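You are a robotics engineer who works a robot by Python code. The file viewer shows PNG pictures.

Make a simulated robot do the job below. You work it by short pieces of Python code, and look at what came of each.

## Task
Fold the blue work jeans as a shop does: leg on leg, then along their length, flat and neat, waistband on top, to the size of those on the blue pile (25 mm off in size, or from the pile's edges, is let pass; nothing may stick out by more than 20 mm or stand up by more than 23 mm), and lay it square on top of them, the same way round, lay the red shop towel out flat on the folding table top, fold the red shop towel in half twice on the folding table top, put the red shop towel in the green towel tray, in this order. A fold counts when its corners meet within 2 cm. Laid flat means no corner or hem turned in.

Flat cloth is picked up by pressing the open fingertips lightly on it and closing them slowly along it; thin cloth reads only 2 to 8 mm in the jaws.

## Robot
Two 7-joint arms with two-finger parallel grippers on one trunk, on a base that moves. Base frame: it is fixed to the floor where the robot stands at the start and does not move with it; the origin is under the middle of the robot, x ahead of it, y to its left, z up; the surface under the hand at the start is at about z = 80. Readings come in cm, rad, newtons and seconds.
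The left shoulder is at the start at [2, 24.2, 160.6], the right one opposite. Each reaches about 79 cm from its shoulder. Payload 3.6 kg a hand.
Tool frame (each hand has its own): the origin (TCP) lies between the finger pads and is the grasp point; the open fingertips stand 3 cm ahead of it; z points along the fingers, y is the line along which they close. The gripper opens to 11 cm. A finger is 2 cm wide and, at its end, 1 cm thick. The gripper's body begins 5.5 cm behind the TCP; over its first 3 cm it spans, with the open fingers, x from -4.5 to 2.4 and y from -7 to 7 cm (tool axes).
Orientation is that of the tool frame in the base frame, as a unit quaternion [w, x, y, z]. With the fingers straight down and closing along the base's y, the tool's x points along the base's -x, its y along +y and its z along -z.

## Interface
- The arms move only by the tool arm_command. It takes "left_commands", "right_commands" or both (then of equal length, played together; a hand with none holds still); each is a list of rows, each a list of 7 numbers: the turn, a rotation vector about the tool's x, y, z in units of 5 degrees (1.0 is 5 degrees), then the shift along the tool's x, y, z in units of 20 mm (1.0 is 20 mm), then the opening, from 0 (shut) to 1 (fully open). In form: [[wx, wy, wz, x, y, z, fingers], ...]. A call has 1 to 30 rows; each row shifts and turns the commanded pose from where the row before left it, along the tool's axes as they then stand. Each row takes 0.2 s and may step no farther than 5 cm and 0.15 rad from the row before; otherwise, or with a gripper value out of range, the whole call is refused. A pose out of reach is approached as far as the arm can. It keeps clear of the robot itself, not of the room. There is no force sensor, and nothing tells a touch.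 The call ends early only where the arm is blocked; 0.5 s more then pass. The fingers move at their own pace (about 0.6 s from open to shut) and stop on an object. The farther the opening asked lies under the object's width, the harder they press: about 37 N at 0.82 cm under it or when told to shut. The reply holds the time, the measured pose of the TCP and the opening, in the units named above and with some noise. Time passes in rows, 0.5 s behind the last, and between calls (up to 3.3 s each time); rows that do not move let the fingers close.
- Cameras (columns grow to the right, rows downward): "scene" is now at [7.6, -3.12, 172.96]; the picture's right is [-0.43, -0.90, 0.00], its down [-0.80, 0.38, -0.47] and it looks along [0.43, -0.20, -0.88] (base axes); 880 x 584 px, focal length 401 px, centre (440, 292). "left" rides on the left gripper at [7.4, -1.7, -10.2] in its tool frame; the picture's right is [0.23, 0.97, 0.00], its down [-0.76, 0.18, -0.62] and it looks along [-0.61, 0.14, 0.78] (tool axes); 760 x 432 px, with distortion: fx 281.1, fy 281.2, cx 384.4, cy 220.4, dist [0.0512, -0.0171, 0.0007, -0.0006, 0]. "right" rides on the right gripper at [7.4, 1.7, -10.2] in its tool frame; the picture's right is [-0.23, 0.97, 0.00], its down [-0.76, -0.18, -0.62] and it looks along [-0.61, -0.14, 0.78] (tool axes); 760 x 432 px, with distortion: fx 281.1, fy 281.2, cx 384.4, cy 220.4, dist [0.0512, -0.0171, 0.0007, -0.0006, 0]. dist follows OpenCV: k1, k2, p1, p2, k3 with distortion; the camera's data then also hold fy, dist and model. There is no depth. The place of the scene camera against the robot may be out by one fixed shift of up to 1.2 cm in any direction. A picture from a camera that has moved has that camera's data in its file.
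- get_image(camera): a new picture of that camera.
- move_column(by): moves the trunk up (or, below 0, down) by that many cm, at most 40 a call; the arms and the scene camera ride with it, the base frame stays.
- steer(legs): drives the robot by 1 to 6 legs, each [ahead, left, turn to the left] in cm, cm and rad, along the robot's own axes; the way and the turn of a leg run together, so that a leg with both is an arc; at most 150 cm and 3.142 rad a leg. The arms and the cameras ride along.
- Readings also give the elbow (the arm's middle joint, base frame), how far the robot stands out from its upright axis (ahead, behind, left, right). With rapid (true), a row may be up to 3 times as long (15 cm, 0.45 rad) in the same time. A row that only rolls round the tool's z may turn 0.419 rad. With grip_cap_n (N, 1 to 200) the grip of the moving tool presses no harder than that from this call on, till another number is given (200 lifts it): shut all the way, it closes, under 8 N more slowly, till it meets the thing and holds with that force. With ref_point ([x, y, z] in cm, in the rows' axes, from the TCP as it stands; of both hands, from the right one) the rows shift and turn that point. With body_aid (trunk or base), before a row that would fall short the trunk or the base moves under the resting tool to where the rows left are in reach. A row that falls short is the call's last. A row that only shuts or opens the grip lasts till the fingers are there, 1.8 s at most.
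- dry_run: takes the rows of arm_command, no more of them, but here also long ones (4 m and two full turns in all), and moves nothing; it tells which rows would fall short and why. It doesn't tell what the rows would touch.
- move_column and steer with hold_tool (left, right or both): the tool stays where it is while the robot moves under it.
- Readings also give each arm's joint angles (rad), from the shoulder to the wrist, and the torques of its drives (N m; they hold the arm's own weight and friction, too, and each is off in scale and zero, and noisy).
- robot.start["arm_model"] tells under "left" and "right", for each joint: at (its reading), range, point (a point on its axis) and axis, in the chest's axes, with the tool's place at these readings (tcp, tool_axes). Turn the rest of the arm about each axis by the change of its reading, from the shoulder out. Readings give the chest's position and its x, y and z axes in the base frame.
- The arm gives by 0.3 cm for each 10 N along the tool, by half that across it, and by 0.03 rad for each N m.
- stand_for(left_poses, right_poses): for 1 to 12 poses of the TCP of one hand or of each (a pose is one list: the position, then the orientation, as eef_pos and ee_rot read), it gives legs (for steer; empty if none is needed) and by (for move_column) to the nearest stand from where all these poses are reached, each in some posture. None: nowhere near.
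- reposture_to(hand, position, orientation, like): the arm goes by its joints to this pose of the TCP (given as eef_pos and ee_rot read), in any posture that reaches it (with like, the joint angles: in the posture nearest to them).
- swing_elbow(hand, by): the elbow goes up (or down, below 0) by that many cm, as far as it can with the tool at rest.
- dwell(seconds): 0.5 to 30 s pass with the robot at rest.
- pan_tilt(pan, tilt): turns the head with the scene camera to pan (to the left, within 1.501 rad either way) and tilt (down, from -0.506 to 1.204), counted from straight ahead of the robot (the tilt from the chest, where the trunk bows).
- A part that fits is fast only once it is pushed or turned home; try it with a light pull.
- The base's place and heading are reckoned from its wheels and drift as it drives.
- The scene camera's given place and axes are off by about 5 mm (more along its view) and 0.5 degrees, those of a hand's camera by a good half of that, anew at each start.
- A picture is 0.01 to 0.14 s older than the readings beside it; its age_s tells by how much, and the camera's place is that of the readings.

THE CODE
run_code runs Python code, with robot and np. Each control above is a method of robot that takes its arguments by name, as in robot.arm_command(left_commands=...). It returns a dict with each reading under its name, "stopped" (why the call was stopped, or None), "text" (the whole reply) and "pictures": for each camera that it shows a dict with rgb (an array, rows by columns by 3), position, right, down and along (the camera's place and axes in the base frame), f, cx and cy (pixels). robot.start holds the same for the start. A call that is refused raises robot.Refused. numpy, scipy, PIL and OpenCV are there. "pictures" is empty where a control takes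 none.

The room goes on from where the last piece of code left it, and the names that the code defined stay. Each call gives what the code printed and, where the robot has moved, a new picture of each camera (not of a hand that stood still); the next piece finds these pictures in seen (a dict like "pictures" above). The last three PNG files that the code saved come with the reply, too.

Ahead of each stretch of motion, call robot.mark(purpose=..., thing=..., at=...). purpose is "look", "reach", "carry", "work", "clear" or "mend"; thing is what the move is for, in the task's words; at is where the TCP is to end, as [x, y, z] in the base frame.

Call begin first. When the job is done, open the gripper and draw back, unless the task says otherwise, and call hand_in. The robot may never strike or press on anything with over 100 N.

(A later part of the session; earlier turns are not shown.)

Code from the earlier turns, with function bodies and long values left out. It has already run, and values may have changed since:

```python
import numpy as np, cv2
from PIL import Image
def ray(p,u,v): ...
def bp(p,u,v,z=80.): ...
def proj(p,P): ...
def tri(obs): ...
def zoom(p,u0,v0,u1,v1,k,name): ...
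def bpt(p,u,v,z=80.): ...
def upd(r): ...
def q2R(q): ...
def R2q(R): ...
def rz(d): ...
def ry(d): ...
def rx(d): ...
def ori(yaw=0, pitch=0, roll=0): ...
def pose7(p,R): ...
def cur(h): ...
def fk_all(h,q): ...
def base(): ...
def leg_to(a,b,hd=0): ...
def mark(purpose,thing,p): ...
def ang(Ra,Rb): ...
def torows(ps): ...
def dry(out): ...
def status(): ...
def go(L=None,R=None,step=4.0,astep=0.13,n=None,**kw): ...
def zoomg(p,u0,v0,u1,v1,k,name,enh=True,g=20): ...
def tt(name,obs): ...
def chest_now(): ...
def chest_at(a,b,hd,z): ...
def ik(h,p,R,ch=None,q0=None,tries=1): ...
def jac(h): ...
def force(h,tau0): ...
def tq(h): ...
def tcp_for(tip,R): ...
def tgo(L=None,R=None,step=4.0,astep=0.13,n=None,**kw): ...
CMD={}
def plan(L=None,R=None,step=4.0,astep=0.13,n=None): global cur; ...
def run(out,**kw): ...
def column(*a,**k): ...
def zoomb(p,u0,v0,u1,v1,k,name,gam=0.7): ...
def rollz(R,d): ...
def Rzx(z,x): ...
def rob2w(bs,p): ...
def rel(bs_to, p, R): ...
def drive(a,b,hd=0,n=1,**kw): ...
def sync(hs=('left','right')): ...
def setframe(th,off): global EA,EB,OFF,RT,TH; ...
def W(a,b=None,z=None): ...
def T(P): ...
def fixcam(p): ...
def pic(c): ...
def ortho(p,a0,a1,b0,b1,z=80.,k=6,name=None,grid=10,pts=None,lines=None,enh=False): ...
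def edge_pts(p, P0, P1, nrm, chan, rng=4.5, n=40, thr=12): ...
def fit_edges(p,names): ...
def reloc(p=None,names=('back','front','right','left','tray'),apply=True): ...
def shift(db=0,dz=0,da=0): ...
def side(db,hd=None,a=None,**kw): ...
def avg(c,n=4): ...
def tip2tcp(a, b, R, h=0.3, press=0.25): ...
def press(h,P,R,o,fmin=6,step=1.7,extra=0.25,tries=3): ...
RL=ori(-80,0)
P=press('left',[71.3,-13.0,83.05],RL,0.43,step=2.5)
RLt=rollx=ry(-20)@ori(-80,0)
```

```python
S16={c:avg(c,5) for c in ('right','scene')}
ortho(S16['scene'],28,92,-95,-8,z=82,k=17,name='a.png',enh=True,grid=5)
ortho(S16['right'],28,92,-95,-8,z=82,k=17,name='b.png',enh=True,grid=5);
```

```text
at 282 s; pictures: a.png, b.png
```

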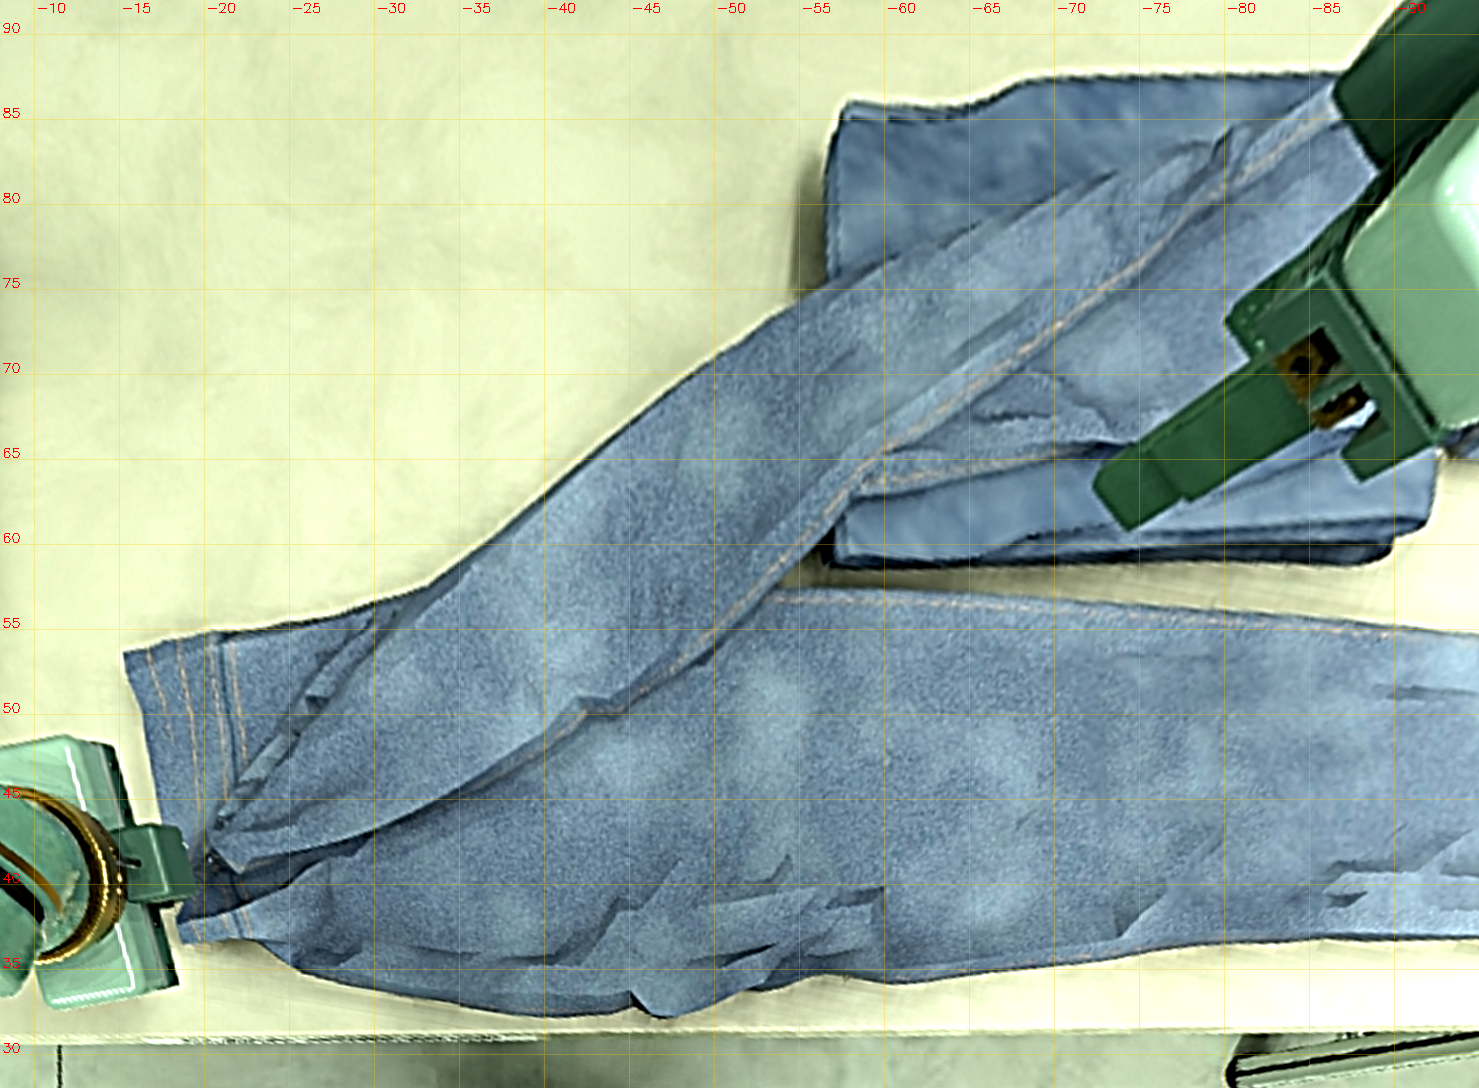

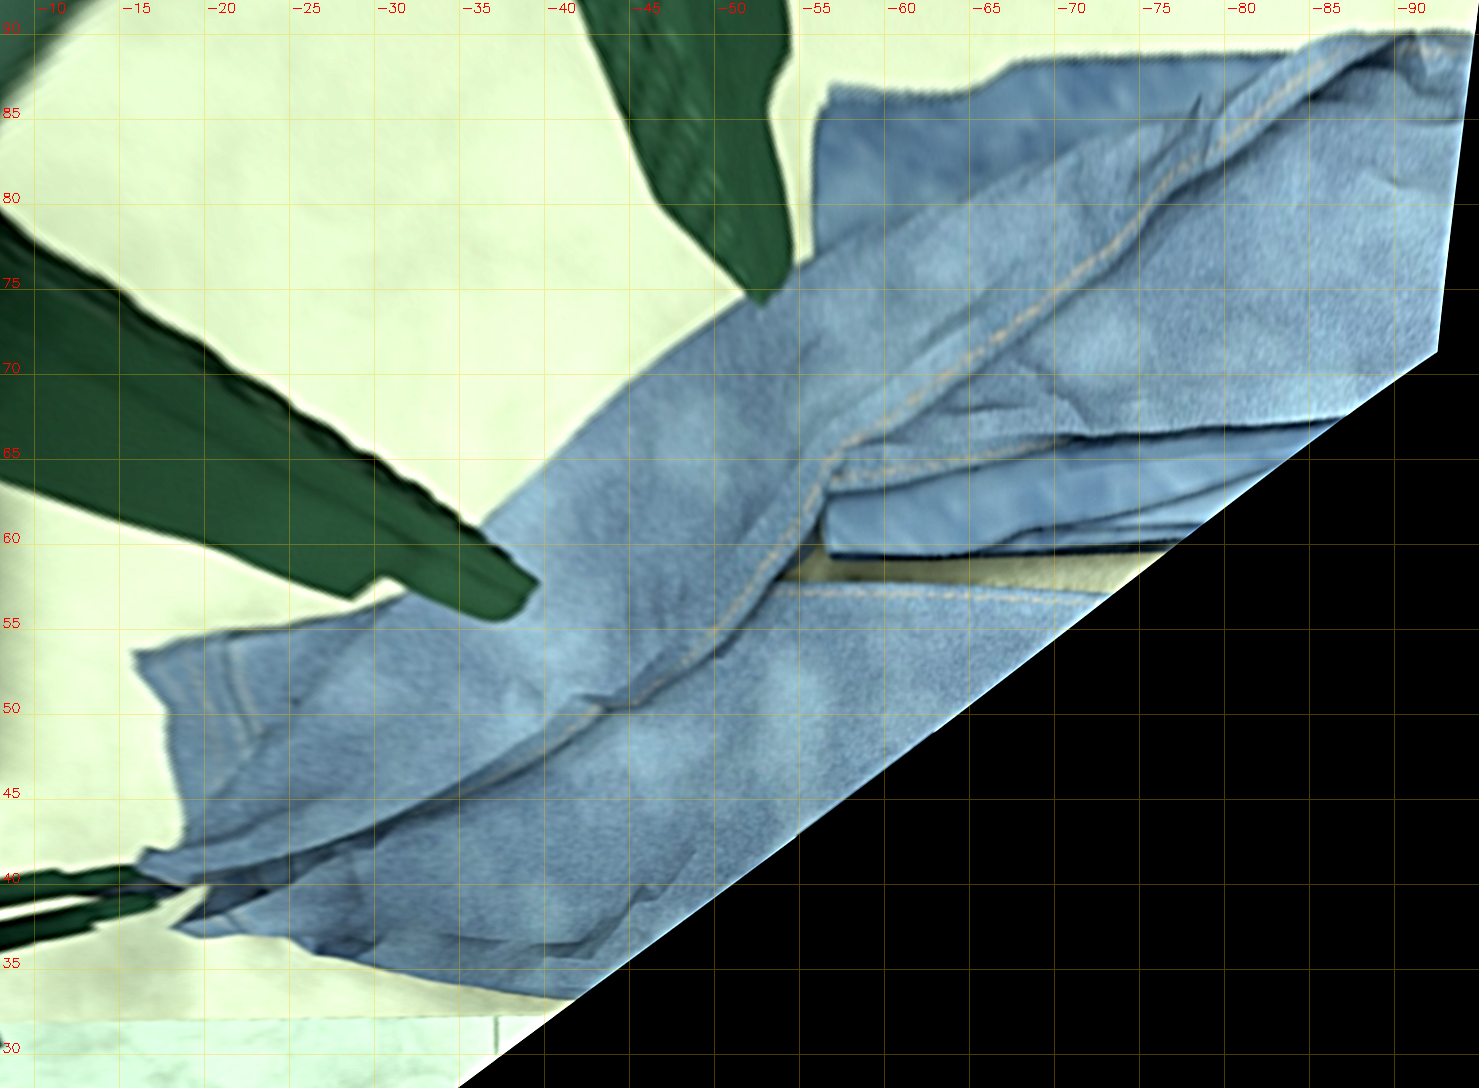

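```python
RR=rollz(ori(50,47),-90); print(RR.round(2))
dirv=np.array([np.cos(np.radians(50)),np.sin(np.radians(50)),0])
def lowtip2tcp(tip,R,w):
    # tip: lowest outer corner of the lower finger
    s=-np.sign(R[2,1]); return np.array(tip,float)-3*R[:,2]-s*(w/2+1)*R[:,1]
E=np.array([57.3,-52.3,82.3])
pre=lowtip2tcp([*(E-4.5*dirv)[:2],84.5],RR,4.4)
mark('reach','blue work jeans',lowtip2tcp([*(E+0.8*dirv)[:2],80.8],RR,4.4))
tgo(R=[(pre+[-3,-4,8],RR,0.4),(pre,RR,0.4)],step=4.5,astep=0.14)
status()
```

```text
[[ 0.77 -0.44  0.47]
 [-0.64 -0.52  0.56]
 [-0.   -0.73 -0.68]]
right err [-0.21  0.31  0.05] 0.3 w 4.4 rows 15
left [ 38.7 -19.4  87.9] z [ 0.27 -0.   -0.96] y [0.95 0.18 0.27] w 0.41 q [ 0.24  1.06 -1.15  2.33  0.75 -1.6   0.53] elb [ 27.   8. 114.]
right [ 54.2 -55.4  88.9] z [ 0.47  0.56 -0.68] y [-0.44 -0.52 -0.73] w 4.4 q [ 0.92  0.68 -1.55  1.63  1.04 -0.44 -1.41] elb [ 27. -85. 114.]
base [ 10.4 -40.4  -9.7] chest [ 12.3 -40.7 131. ] t 285.4
at 285 s; pictures: scene, right
```

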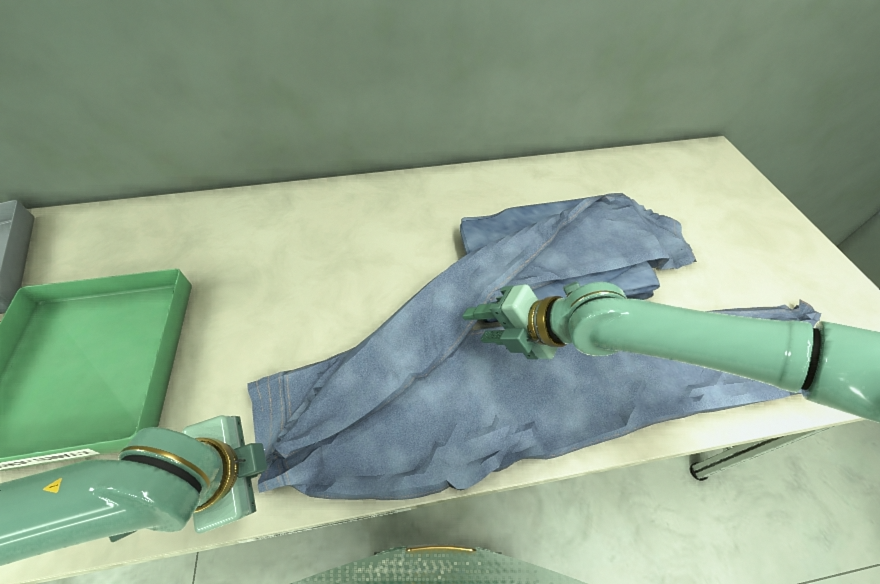

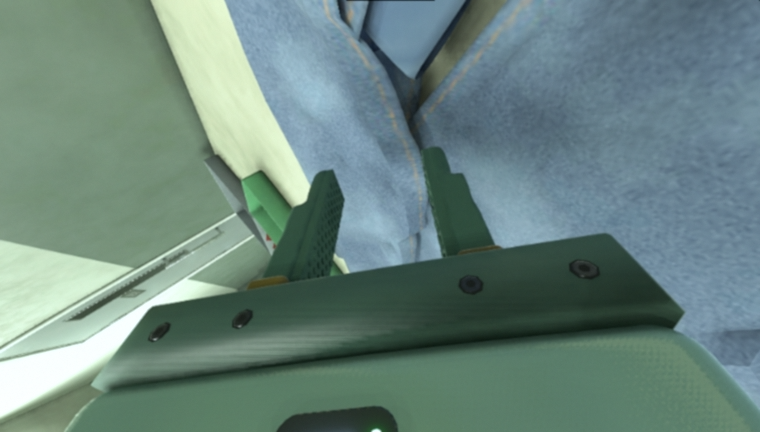

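```python
q=avg('right',4)
zoomb(q,320,0,500,260,5,'a.png',gam=.7)
zoomb(S16['scene'],420,270,540,380,9,'b.png',gam=.8)
```

```text
at 285 s; pictures: a.png, b.png
```

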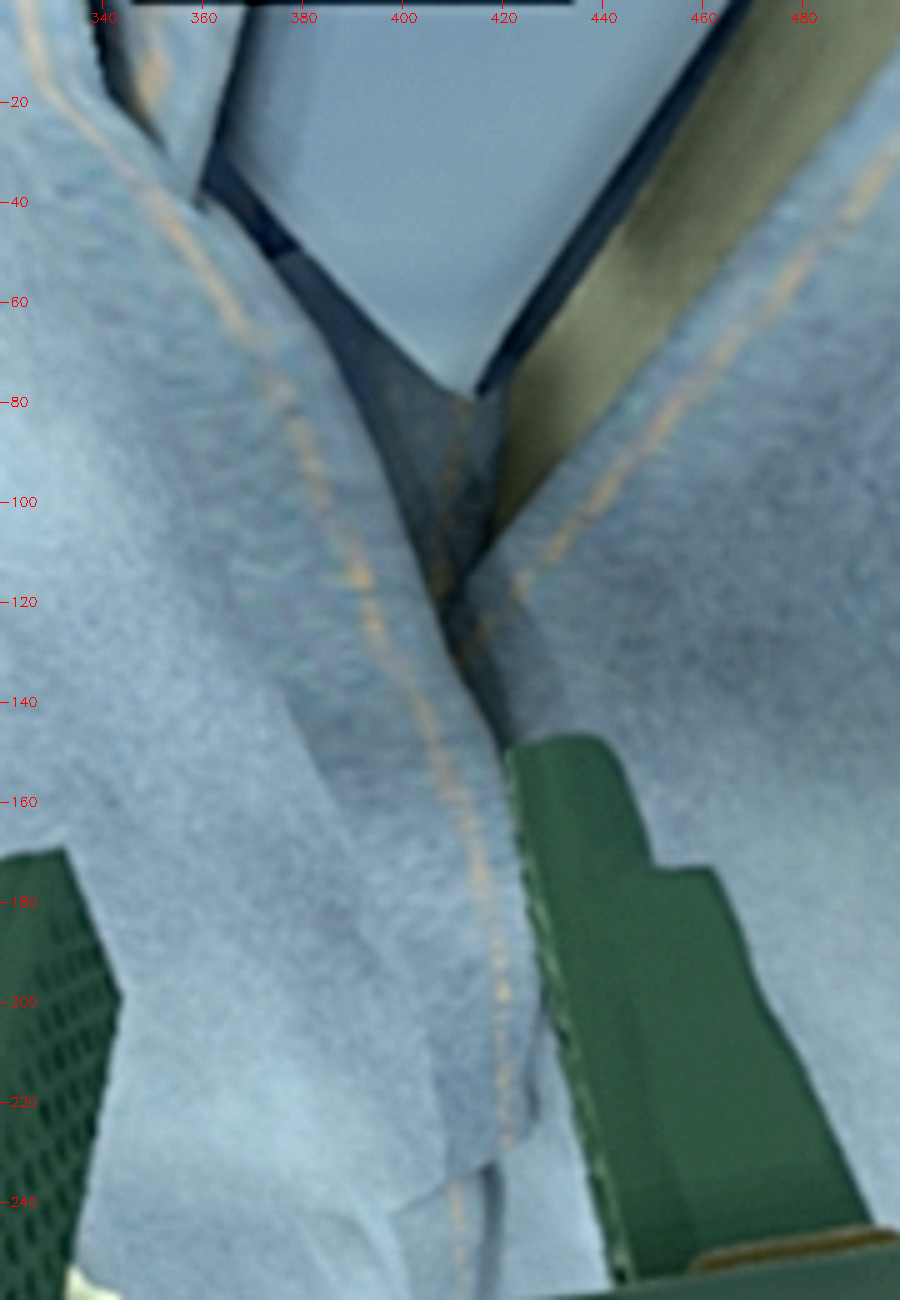

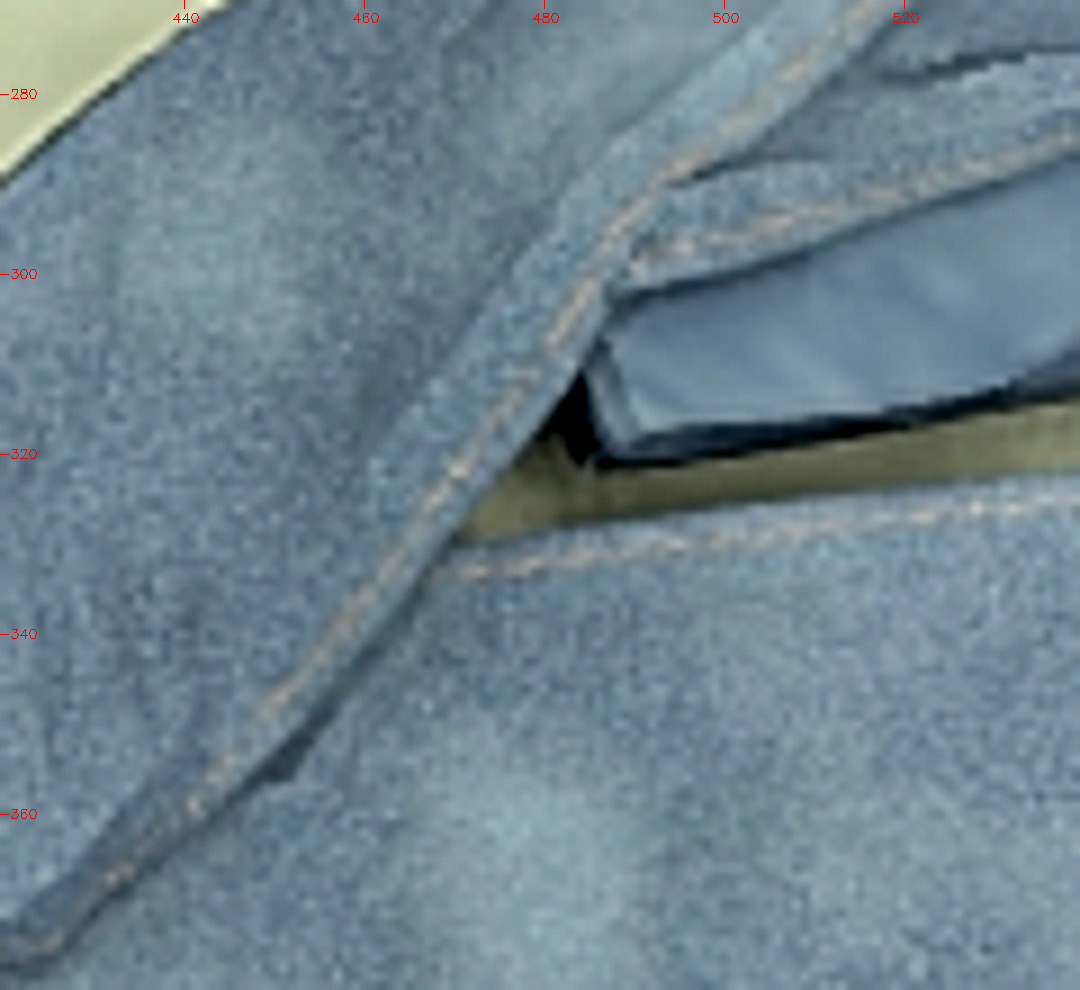

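```python
def curve_tri(pa,ptsa,pb,ptsb,z0=79.5,z1=90):
    B=np.array(ptsb,float); out=[]
    for (u,v) in ptsa:
        zs=np.arange(z0,z1,.05); X=np.array([bp(pa,u,v,z) for z in zs]); uv=proj(pb,X)
        d=np.full(len(zs),1e9)
        for s,e in zip(B[:-1],B[1:]):
            t=np.clip(((uv-s)@(e-s))/((e-s)@(e-s)),0,1); d=np.minimum(d,np.linalg.norm(uv-s-t[:,None]*(e-s),axis=1))
        i=d.argmin(); out.append(T(X[i])); print((u,v),T(X[i]).round(1),d[i].round(1))
    return out
sc=[(494,289),(487,297),(481,307),(470,322),(461,334),(451,346),(441,359),(425,374)]
curve_tri(q,[(328,15),(352,42),(368,68),(382,92),(392,116),(405,145),(415,172),(420,200),(420,226)],S16['scene'],sc)
print('inseam far leg',bpt(q,421,75,80.5),bpt(q,418,105,80.5),'near leg edge',bpt(q,418,107,80.7),bpt(q,450,68,80.7))
tt('pile corner',[(q,413,78),(S16['scene'],489,318.5)])
```

```text
(328, 15) [ 61.6 -58.   86.9] 0.0
(352, 42) [ 61.  -56.9  85.8] 0.1
(368, 68) [ 60.1 -56.1  85.2] 0.1
(382, 92) [ 59.2 -55.   84.5] 0.1
(392, 116) [ 58.2 -53.9  84. ] 0.0
(405, 145) [ 56.7 -52.2  83.1] 0.1
(415, 172) [ 55.1 -50.   82.2] 0.1
(420, 200) [ 53.1 -48.   82. ] 0.1
(420, 226) [ 51.2 -45.6  82. ] 0.0
inseam far leg [ 59.4 -54.1  80.5] [ 58.4 -52.4  80.5] near leg edge [ 58.3 -52.5  80.7] [ 58.2 -56.1  80.7]
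pile corner [ 58.2 -57.   84.1] [(3.6, 1.7), (-0.4, -1.0)]
at 285 s; pictures: none, as the robot has not moved
```

```python
E=np.array([57.1,-53.4,83.2])
tgo(R=[(lowtip2tcp([*(E-2.3*dirv)[:2],81.5],RR,4.4),RR,0.4),(lowtip2tcp([*(E+0.6*dirv)[:2],81.3],RR,4.4),RR,0.4)],step=1.6)
P=pic('right'); Image.fromarray(P['rgb']).save('a.png')
mark('work','blue work jeans',[35,-61,87])
go(R=[(None,None,0),(None,None,0)],n=[4,2])
print(CMD['right'][0])
tgo(R=[([50,-57,93],rollz(ori(40,47),-90),0),([40,-60,93],rollz(ori(22,45),-90),0)],step=2.8)
status()
```

```text
right err [-0.3   0.2  -0.05] 0.4 w 4.4 rows 5
right err [-0.26  0.19 -0.06] 0.6 w 0.86 rows 6
[ 57.47817358 -52.94931028  85.68632693]
right err [-0.26  0.17  0.25] 0.6 w 0.86 rows 9
left [ 38.8 -19.5  88.1] z [ 0.28  0.   -0.96] y [0.95 0.18 0.27] w 0.41 q [ 0.25  1.06 -1.15  2.34  0.76 -1.61  0.53] elb [ 27.   8. 114.]
right [ 39.7 -59.8  93.2] z [ 0.65  0.27 -0.71] y [-0.66 -0.26 -0.7 ] w 0.86 q [ 0.26  0.93 -1.11  2.31  0.29 -1.09 -0.39] elb [ 12. -89. 111.]
base [ 10.4 -40.4  -9.7] chest [ 12.3 -40.7 131. ] t 291.2
at 291 s; pictures: scene, right, a.png
```

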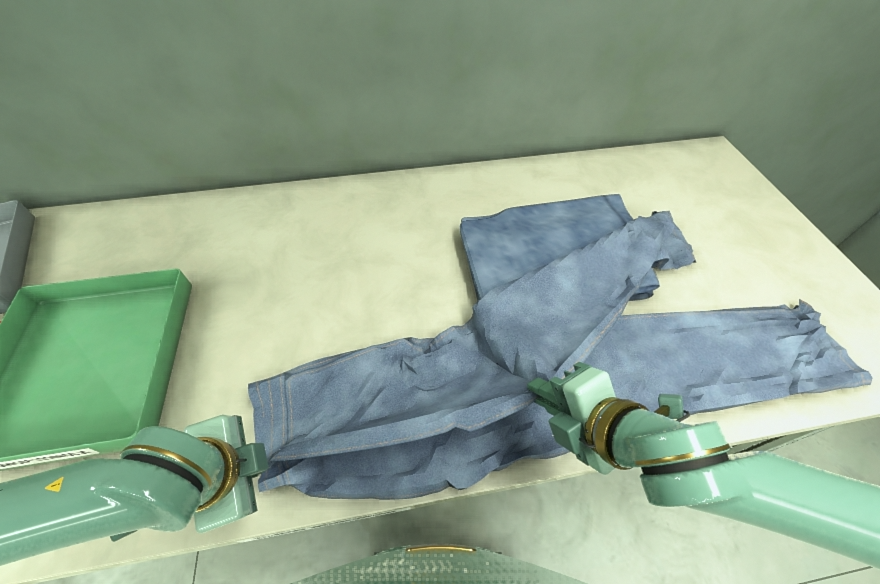

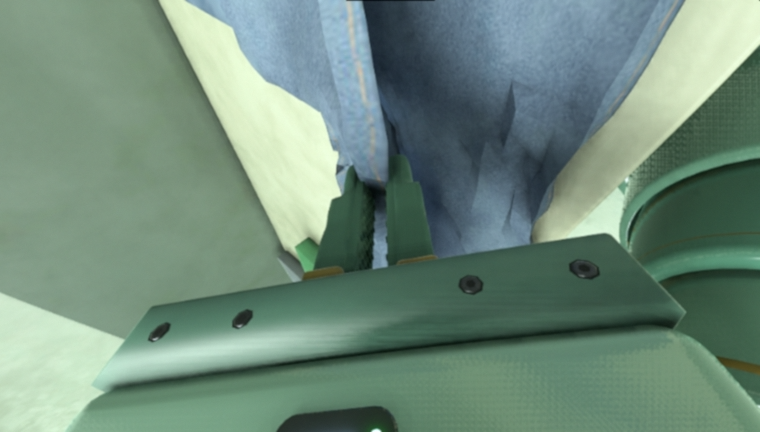

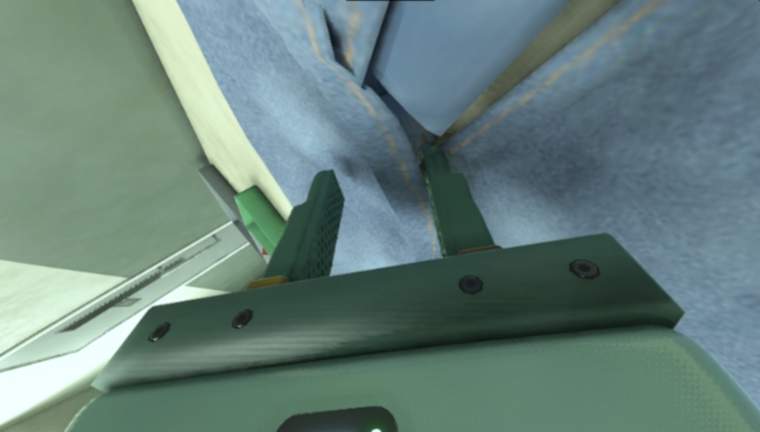

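```python
status()
import inspect
from PIL import Image
ps=pic('scene'); pl=pic('left'); pr=pic('right')
Image.fromarray(ps['rgb']).save('s.png'); Image.fromarray(pl['rgb']).save('l.png'); Image.fromarray(pr['rgb']).save('r.png')
```

```text
left [ 38.8 -19.5  88.1] z [ 0.28  0.   -0.96] y [0.95 0.18 0.27] w 0.41 q [ 0.25  1.06 -1.15  2.34  0.76 -1.61  0.53] elb [ 27.   8. 114.]
right [ 39.7 -59.8  93.2] z [ 0.65  0.27 -0.71] y [-0.66 -0.26 -0.7 ] w 0.86 q [ 0.26  0.93 -1.11  2.31  0.29 -1.09 -0.39] elb [ 12. -89. 111.]
base [ 10.4 -40.4  -9.7] chest [ 12.3 -40.7 131. ] t 291.2
at 291 s; pictures: s.png, l.png, r.png
```

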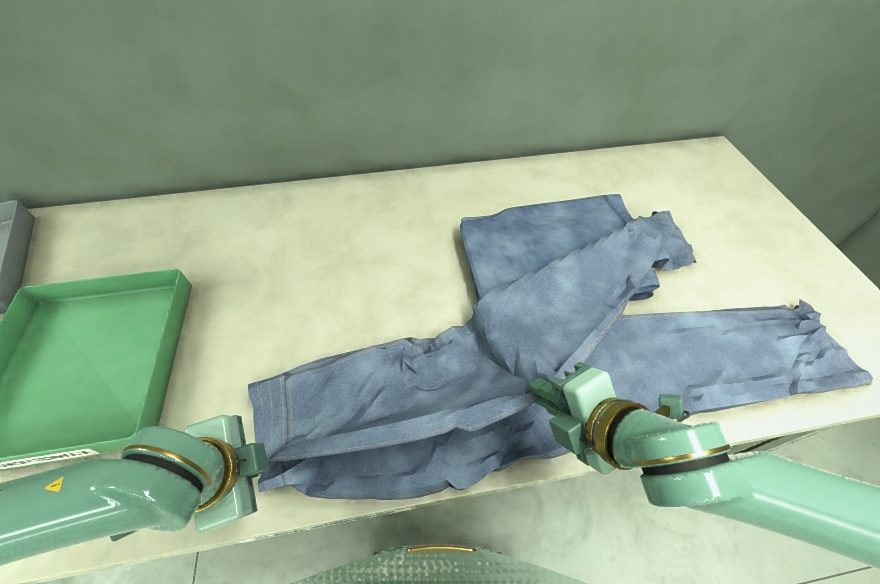

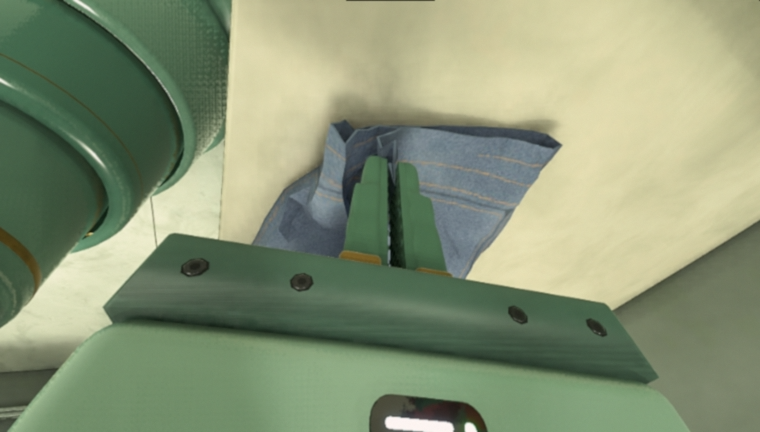

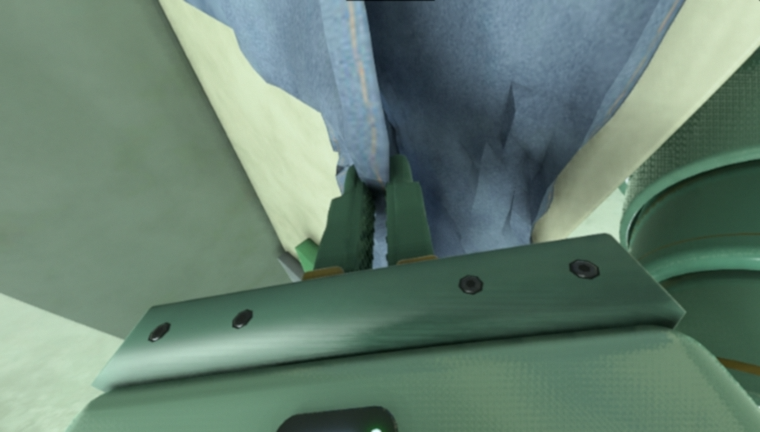

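```python
import types
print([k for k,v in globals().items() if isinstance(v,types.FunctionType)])
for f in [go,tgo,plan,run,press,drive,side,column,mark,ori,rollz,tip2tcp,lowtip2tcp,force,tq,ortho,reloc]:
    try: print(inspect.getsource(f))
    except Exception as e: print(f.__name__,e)
ortho(ps,25,110,-140,0,z=81,k=7,name='o.png')
```

```text
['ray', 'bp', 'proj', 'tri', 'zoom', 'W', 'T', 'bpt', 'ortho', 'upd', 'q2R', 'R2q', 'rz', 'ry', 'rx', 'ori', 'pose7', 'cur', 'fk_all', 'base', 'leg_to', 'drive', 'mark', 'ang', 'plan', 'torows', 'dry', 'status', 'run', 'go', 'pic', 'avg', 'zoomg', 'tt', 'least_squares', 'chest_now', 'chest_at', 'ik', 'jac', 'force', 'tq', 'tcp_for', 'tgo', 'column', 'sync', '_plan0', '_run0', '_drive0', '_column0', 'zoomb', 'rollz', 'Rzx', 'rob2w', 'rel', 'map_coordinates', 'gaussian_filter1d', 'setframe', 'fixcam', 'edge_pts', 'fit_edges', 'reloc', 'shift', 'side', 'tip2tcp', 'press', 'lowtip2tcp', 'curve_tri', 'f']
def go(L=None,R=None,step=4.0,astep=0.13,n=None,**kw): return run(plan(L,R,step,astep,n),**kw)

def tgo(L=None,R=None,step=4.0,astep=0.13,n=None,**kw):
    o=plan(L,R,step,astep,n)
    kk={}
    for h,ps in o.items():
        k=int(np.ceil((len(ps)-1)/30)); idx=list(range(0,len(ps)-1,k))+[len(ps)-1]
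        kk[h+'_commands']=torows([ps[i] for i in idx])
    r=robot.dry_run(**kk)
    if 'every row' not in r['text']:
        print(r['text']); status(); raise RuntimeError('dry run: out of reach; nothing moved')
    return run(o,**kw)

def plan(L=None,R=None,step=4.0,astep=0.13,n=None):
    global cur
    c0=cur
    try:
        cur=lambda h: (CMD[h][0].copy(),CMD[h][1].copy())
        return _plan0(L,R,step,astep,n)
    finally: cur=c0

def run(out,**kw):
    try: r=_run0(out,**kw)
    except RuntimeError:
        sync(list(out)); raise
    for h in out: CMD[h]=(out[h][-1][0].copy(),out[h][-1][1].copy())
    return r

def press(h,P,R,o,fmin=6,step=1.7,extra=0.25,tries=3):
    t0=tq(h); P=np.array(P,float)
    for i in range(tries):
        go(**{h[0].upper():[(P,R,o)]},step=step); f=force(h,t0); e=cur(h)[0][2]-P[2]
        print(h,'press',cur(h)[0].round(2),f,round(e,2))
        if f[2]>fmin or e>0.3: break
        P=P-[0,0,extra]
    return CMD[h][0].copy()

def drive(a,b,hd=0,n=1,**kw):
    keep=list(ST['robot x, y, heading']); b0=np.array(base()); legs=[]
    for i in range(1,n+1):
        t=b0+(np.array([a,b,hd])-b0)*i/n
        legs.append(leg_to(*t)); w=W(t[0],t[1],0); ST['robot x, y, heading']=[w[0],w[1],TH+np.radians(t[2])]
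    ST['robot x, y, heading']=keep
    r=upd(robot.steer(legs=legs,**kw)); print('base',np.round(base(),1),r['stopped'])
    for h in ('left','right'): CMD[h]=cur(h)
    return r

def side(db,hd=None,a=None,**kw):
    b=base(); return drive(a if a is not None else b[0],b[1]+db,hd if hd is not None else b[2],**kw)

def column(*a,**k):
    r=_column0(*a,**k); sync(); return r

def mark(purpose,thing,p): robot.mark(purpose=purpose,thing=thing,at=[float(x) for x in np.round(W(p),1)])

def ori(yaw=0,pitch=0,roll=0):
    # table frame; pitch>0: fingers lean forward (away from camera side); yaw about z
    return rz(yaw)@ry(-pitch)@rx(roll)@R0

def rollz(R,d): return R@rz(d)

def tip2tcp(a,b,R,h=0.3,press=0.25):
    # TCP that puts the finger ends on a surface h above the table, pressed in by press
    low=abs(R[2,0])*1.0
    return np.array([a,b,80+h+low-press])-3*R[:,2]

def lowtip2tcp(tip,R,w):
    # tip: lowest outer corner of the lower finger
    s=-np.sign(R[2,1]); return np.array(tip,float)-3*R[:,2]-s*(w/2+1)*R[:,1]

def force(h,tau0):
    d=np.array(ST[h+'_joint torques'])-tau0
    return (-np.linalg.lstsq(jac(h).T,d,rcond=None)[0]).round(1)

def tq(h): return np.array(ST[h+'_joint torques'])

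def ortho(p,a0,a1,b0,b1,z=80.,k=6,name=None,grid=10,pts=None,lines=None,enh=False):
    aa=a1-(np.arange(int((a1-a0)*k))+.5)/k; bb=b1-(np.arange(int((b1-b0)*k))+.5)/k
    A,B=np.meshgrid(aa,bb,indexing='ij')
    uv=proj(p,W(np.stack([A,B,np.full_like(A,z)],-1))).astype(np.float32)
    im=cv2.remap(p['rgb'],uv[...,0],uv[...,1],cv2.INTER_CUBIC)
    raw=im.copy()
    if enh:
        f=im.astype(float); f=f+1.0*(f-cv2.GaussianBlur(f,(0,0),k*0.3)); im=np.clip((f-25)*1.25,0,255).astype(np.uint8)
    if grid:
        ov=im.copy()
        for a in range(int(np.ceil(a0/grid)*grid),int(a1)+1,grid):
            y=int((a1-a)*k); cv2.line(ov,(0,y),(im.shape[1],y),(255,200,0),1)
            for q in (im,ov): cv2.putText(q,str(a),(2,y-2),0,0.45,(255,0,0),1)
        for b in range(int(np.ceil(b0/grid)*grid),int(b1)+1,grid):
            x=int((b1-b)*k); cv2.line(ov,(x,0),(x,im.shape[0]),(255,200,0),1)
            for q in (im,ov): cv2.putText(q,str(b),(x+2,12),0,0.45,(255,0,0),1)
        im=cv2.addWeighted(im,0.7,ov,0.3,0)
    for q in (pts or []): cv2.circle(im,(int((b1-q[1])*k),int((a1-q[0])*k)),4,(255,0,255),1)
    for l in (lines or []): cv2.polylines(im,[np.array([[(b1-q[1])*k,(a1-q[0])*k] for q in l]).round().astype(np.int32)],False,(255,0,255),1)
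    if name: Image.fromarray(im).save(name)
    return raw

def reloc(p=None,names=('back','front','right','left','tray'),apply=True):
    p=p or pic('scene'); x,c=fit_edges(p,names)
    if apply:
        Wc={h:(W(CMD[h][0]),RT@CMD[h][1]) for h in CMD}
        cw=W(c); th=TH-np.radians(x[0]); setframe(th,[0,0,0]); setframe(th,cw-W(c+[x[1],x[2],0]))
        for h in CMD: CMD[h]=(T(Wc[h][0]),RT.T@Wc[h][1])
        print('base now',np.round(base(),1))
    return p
at 291 s; pictures: o.png
```

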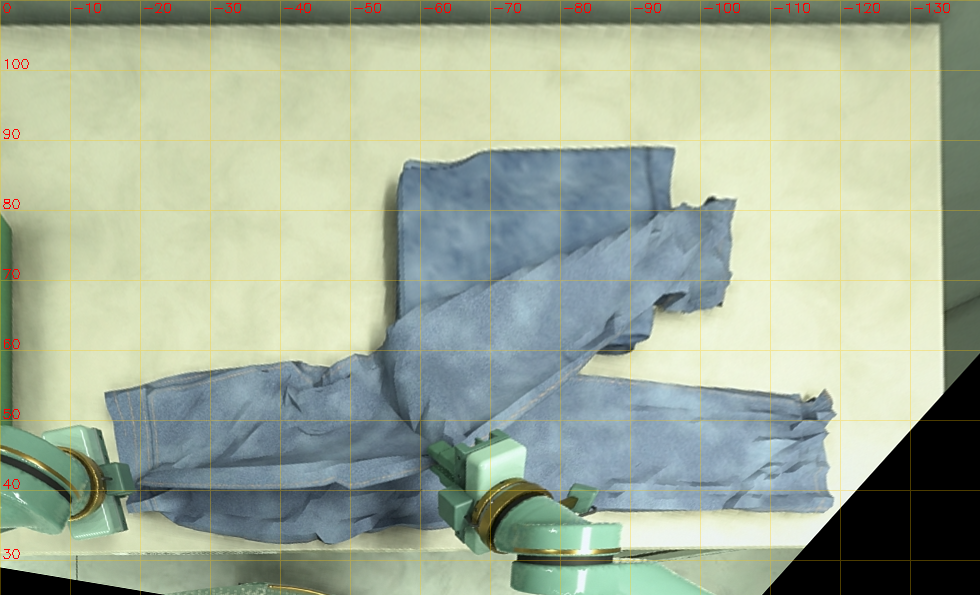

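```python
ps=avg('scene',6)
zoomg(ps,540,180,720,400,5,'z.png',g=20)
zoomg(ps,230,300,600,520,3,'z2.png',g=20)
```

```text
at 291 s; pictures: z.png, z2.png
```

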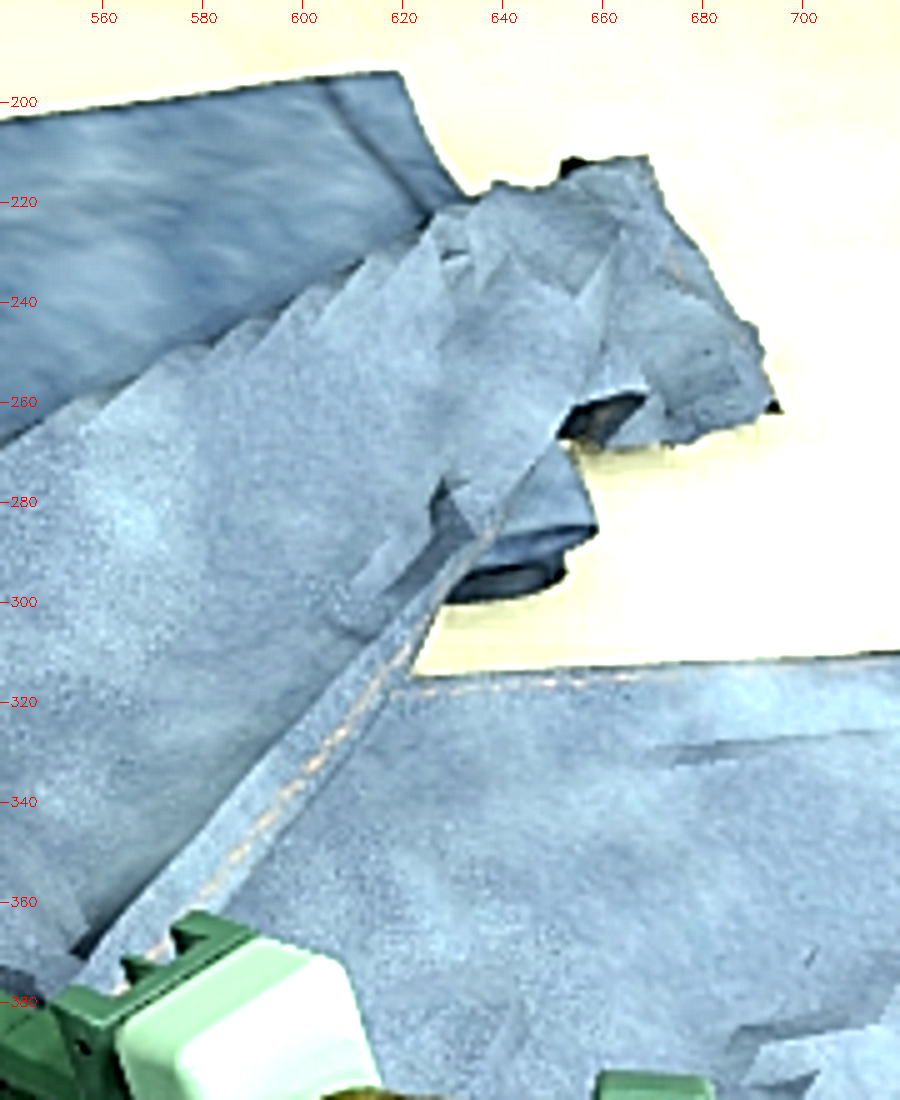

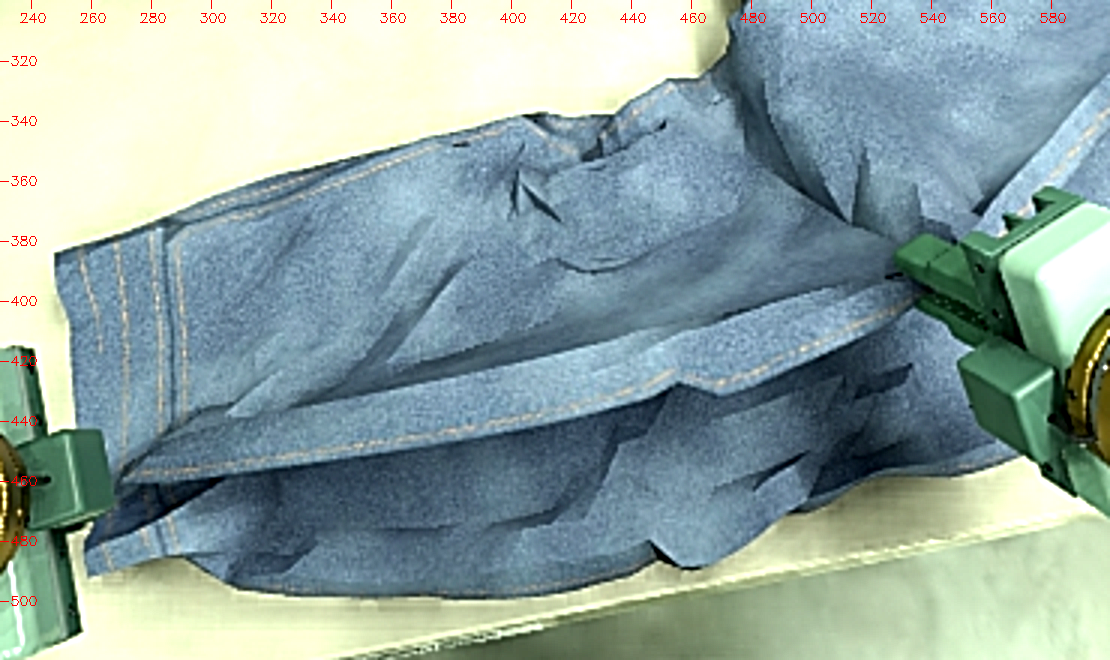

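```python
for ang_ in (16,25,32,40):
    RL=ry(-ang_)@ori(-80,0)
    PL=np.array([39.3,-19.3,82.6])-3*RL[:,2]
    print(ang_,PL.round(1),ik('left',PL,RL))
for yw in (10,16,22):
    RR=rollz(ori(yw,45),-90)
    print(yw,ik('right',np.array([35,-60.5,85.6]),RR), ik('right',np.array([35,-60.5,85.6])-6*RR[:,2],RR))
print(robot.start['arm_model']['left'].keys() if isinstance(robot.start['arm_model']['left'],dict) else '')
```

```text
16 [ 38.5 -19.3  85.5] (0.0, array([ 0.22,  1.04, -1.17,  2.26,  0.68, -1.53,  0.5 ]))
25 [ 38.  -19.3  85.3] (0.0, array([ 0.15,  1.03, -1.22,  2.27,  0.39, -1.51,  0.6 ]))
32 [ 37.7 -19.3  85.1] (0.0, array([ 0.11,  1.02, -1.26,  2.25,  0.18, -1.51,  0.69]))
40 [ 37.4 -19.3  84.9] (0.0, array([ 0.08,  1.  , -1.33,  2.21, -0.05, -1.54,  0.81]))
10 (0.0, array([ 0.  ,  0.83, -1.1 ,  2.14, -0.15, -1.07, -0.11])) (0.0, array([-0.09,  0.96, -1.12,  2.35, -0.19, -1.18, -0.04]))
16 (0.0, array([ 0.03,  0.88, -1.12,  2.14, -0.13, -0.96, -0.21])) (0.0, array([-0.05,  1.03, -1.14,  2.35, -0.18, -1.06, -0.12]))
22 (0.0, array([ 0.07,  0.92, -1.15,  2.13, -0.1 , -0.85, -0.31])) (0.0, array([-0.01,  1.08, -1.15,  2.34, -0.16, -0.92, -0.21]))
dict_keys(['at', 'range', 'point', 'axis', 'slides', 'tcp', 'tool_axes'])
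at 291 s; pictures: none, as the robot has not moved
```

```python
RL=ry(-32)@ori(-80,0); PL=np.array([37.6,-19.3,85.2])
RR=rollz(ori(14,45),-90); PR=np.array([35.0,-60.4,86.3])
mark('work','blue work jeans: leg on leg',PR)
tgo(L=[(PL,RL,None)],R=[(PR,RR,None)],step=1.6,astep=0.06)
status()
```

```text
left err [-0.08 -0.3   0.16] 0.3 w 0.41 rows 6
right err [-0.2   0.21  0.36] 0.6 w 0.86 rows 6
left [ 37.5 -19.6  85.4] z [ 0.53 -0.   -0.85] y [0.84 0.17 0.52] w 0.41 q [ 0.08  1.01 -1.24  2.26  0.18 -1.52  0.68] elb [ 24.   7. 112.]
right [ 34.8 -60.2  86.7] z [ 0.68  0.18 -0.71] y [-0.69 -0.17 -0.71] w 0.86 q [ 0.01  0.87 -1.1   2.18 -0.11 -1.02 -0.19] elb [  6. -87. 109.]
base [ 10.4 -40.4  -9.7] chest [ 12.3 -40.7 131. ] t 293.1
at 293 s; pictures: scene, right, left
```

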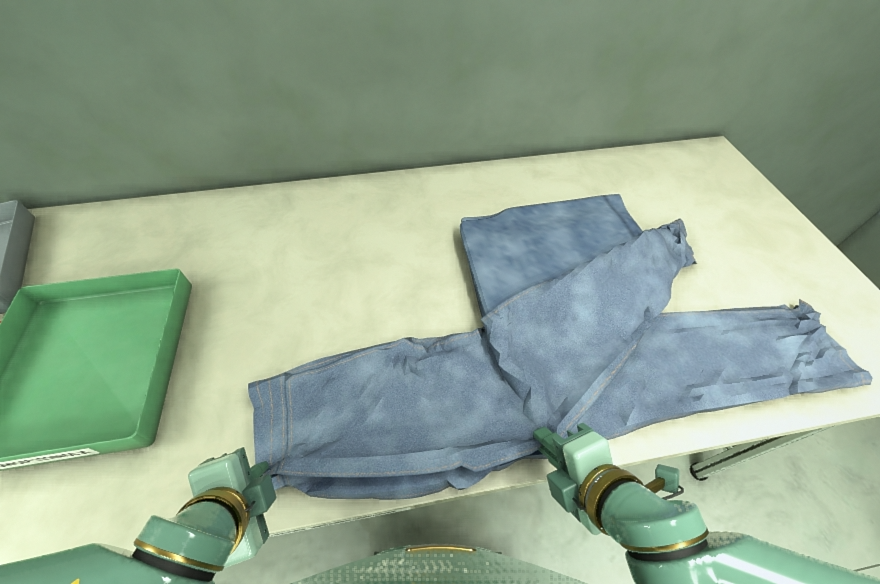

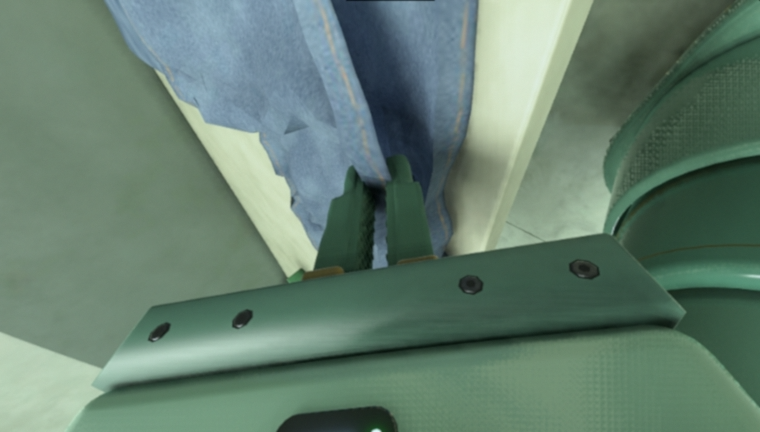

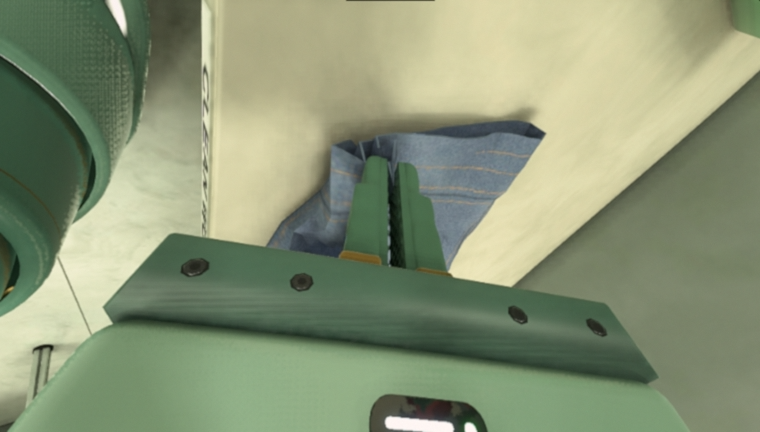

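```python
ps=avg('scene',4); pr=pic('right'); pl=pic('left')
ortho(ps,25,95,-125,-5,z=81.5,k=8,name='o.png',enh=True)
for uv in [(474,5),(470,100),(460,150),(448,185),(447,230)]: print(uv,bpt(pr,*uv,80.4).round(1))
for uv in [(333,146),(327,190),(280,235)]: print('L',uv,bpt(pl,*uv,80.5).round(1),bpt(pl,*uv,82).round(1))
print(bpt(pl,544,134,81.5).round(1),bpt(pl,533,122,80.3).round(1))
zoomb(pl,280,100,560,260,4,'z.png')
```

```text
(474, 5) [ 35.5 -66.3  80.4]
(470, 100) [ 34.9 -62.8  80.4]
(460, 150) [ 35.  -59.9  80.4]
(448, 185) [ 35.4 -57.1  80.4]
(447, 230) [ 34.9 -52.9  80.4]
L (333, 146) [ 37.  -19.3  80.5] [ 36.  -18.4  82. ]
L (327, 190) [ 37.5 -22.3  80.5] [ 36.5 -21.   82. ]
L (280, 235) [ 35.4 -25.9  80.5] [ 34.7 -24.2  82. ]
[ 54.6 -15.7  81.5] [ 54.1 -15.4  80.3]
at 293 s; pictures: o.png, z.png
```

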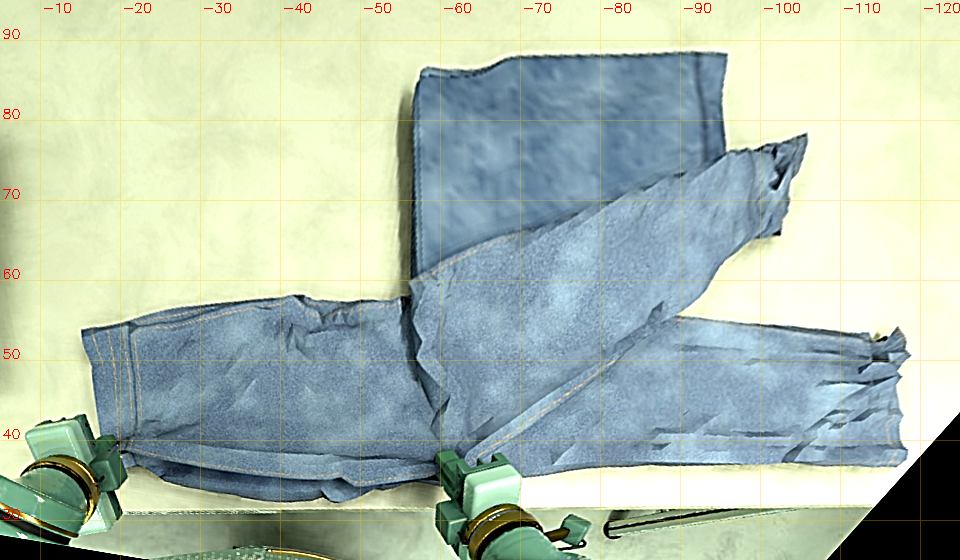

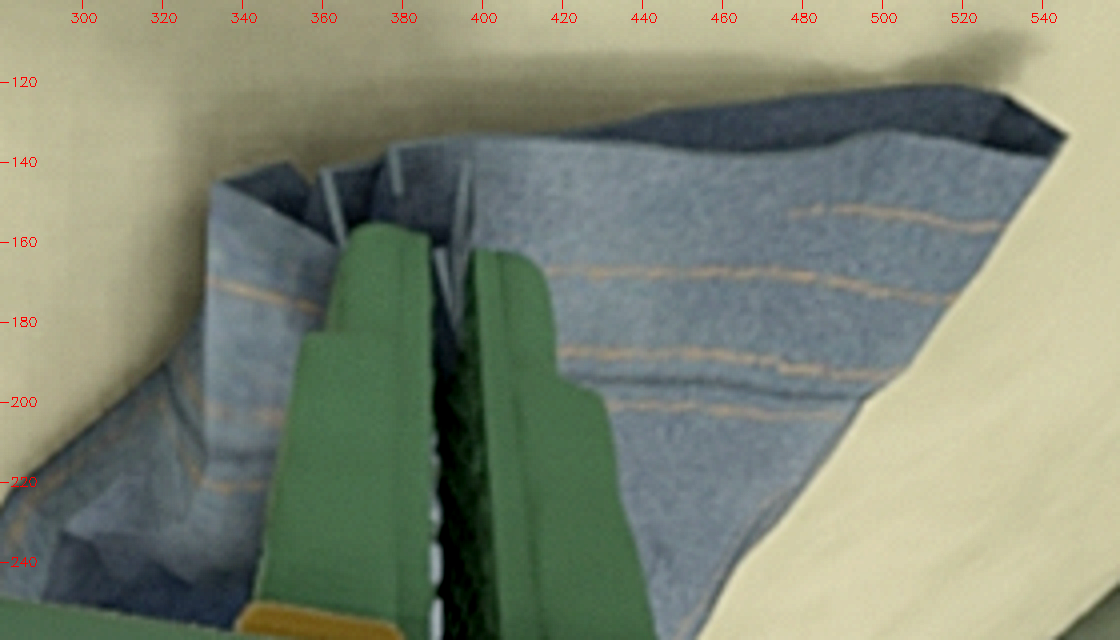

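```python
PR=np.array([35.2,-60.4,85.0])
tgo(R=[(PR,RR,None)],L=[(PL+[0,0,-0.4],RL,None)],n=[2])
mark('clear','blue work jeans',PR-7*RR[:,2]+[0,0,3])
PL2=CMD['left'][0].copy()
tgo(L=[(PL2,RL,0.22),(PL2-4.5*RL[:,2],RL,0.3),(PL2-6*RL[:,2]+[0,0,5],RL,0.4)],
    R=[(PR,RR,0.24),(PR-5*RR[:,2]+[0,0,-0.6],RR,0.26),(PR-6*RR[:,2]+[1,0,6],RR,0.4)],n=[3,4,3])
status()
```

```text
left err [-0.04 -0.26  0.17] 0.3 w 0.41 rows 2
right err [0.02 0.3  0.26] 0.5 w 0.86 rows 2
left hand would fall short: row 9, 10 (row 9: joint 4 at its end (1 is at the shoulder); short by 1.5 cm and 0.0 rad; the last pose is in reach with the trunk moved by 5.0 cm; with body_aid the robot looks for a place from which the rows are in reach)
right hand would fall short: row 10 (row 10: joint 4 at its end (1 is at the shoulder); short by 0.7 cm and 0.0 rad; the last pose is in reach with the trunk moved by 5.0 cm; with body_aid the robot looks for a place from which the rows are in reach)
left [ 37.6 -19.6  85. ] z [ 0.53 -0.   -0.85] y [0.84 0.17 0.52] w 0.41 q [ 0.08  1.   -1.24  2.25  0.17 -1.52  0.68] elb [ 24.   7. 112.]
right [ 35.2 -60.1  85.3] z [ 0.68  0.18 -0.71] y [-0.69 -0.17 -0.71] w 0.86 q [ 0.01  0.85 -1.1   2.13 -0.14 -0.98 -0.19] elb [  7. -86. 108.]
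base [ 10.4 -40.4  -9.7] chest [ 12.3 -40.7 131. ] t 294.1
Traceback (most recent call last):
  File "code98", line 5, in <module>
    tgo(L=[(PL2,RL,0.22),(PL2-4.5*RL[:,2],RL,0.3),(PL2-6*RL[:,2]+[0,0,5],RL,0.4)],
    ~~~^^^^^^^^^^^^^^^^^^^^^^^^^^^^^^^^^^^^^^^^^^^^^^^^^^^^^^^^^^^^^^^^^^^^^^^^^^^
  File "code28", line 10, in tgo
    print(r['text']); status(); raise RuntimeError('dry run: out of reach; nothing moved')
                                ^^^^^^^^^^^^^^^^^^^^^^^^^^^^^^^^^^^^^^^^^^^^^^^^^^^^^^^^^^
RuntimeError: dry run: out of reach; nothing moved
at 294 s; pictures: scene, right, left
```

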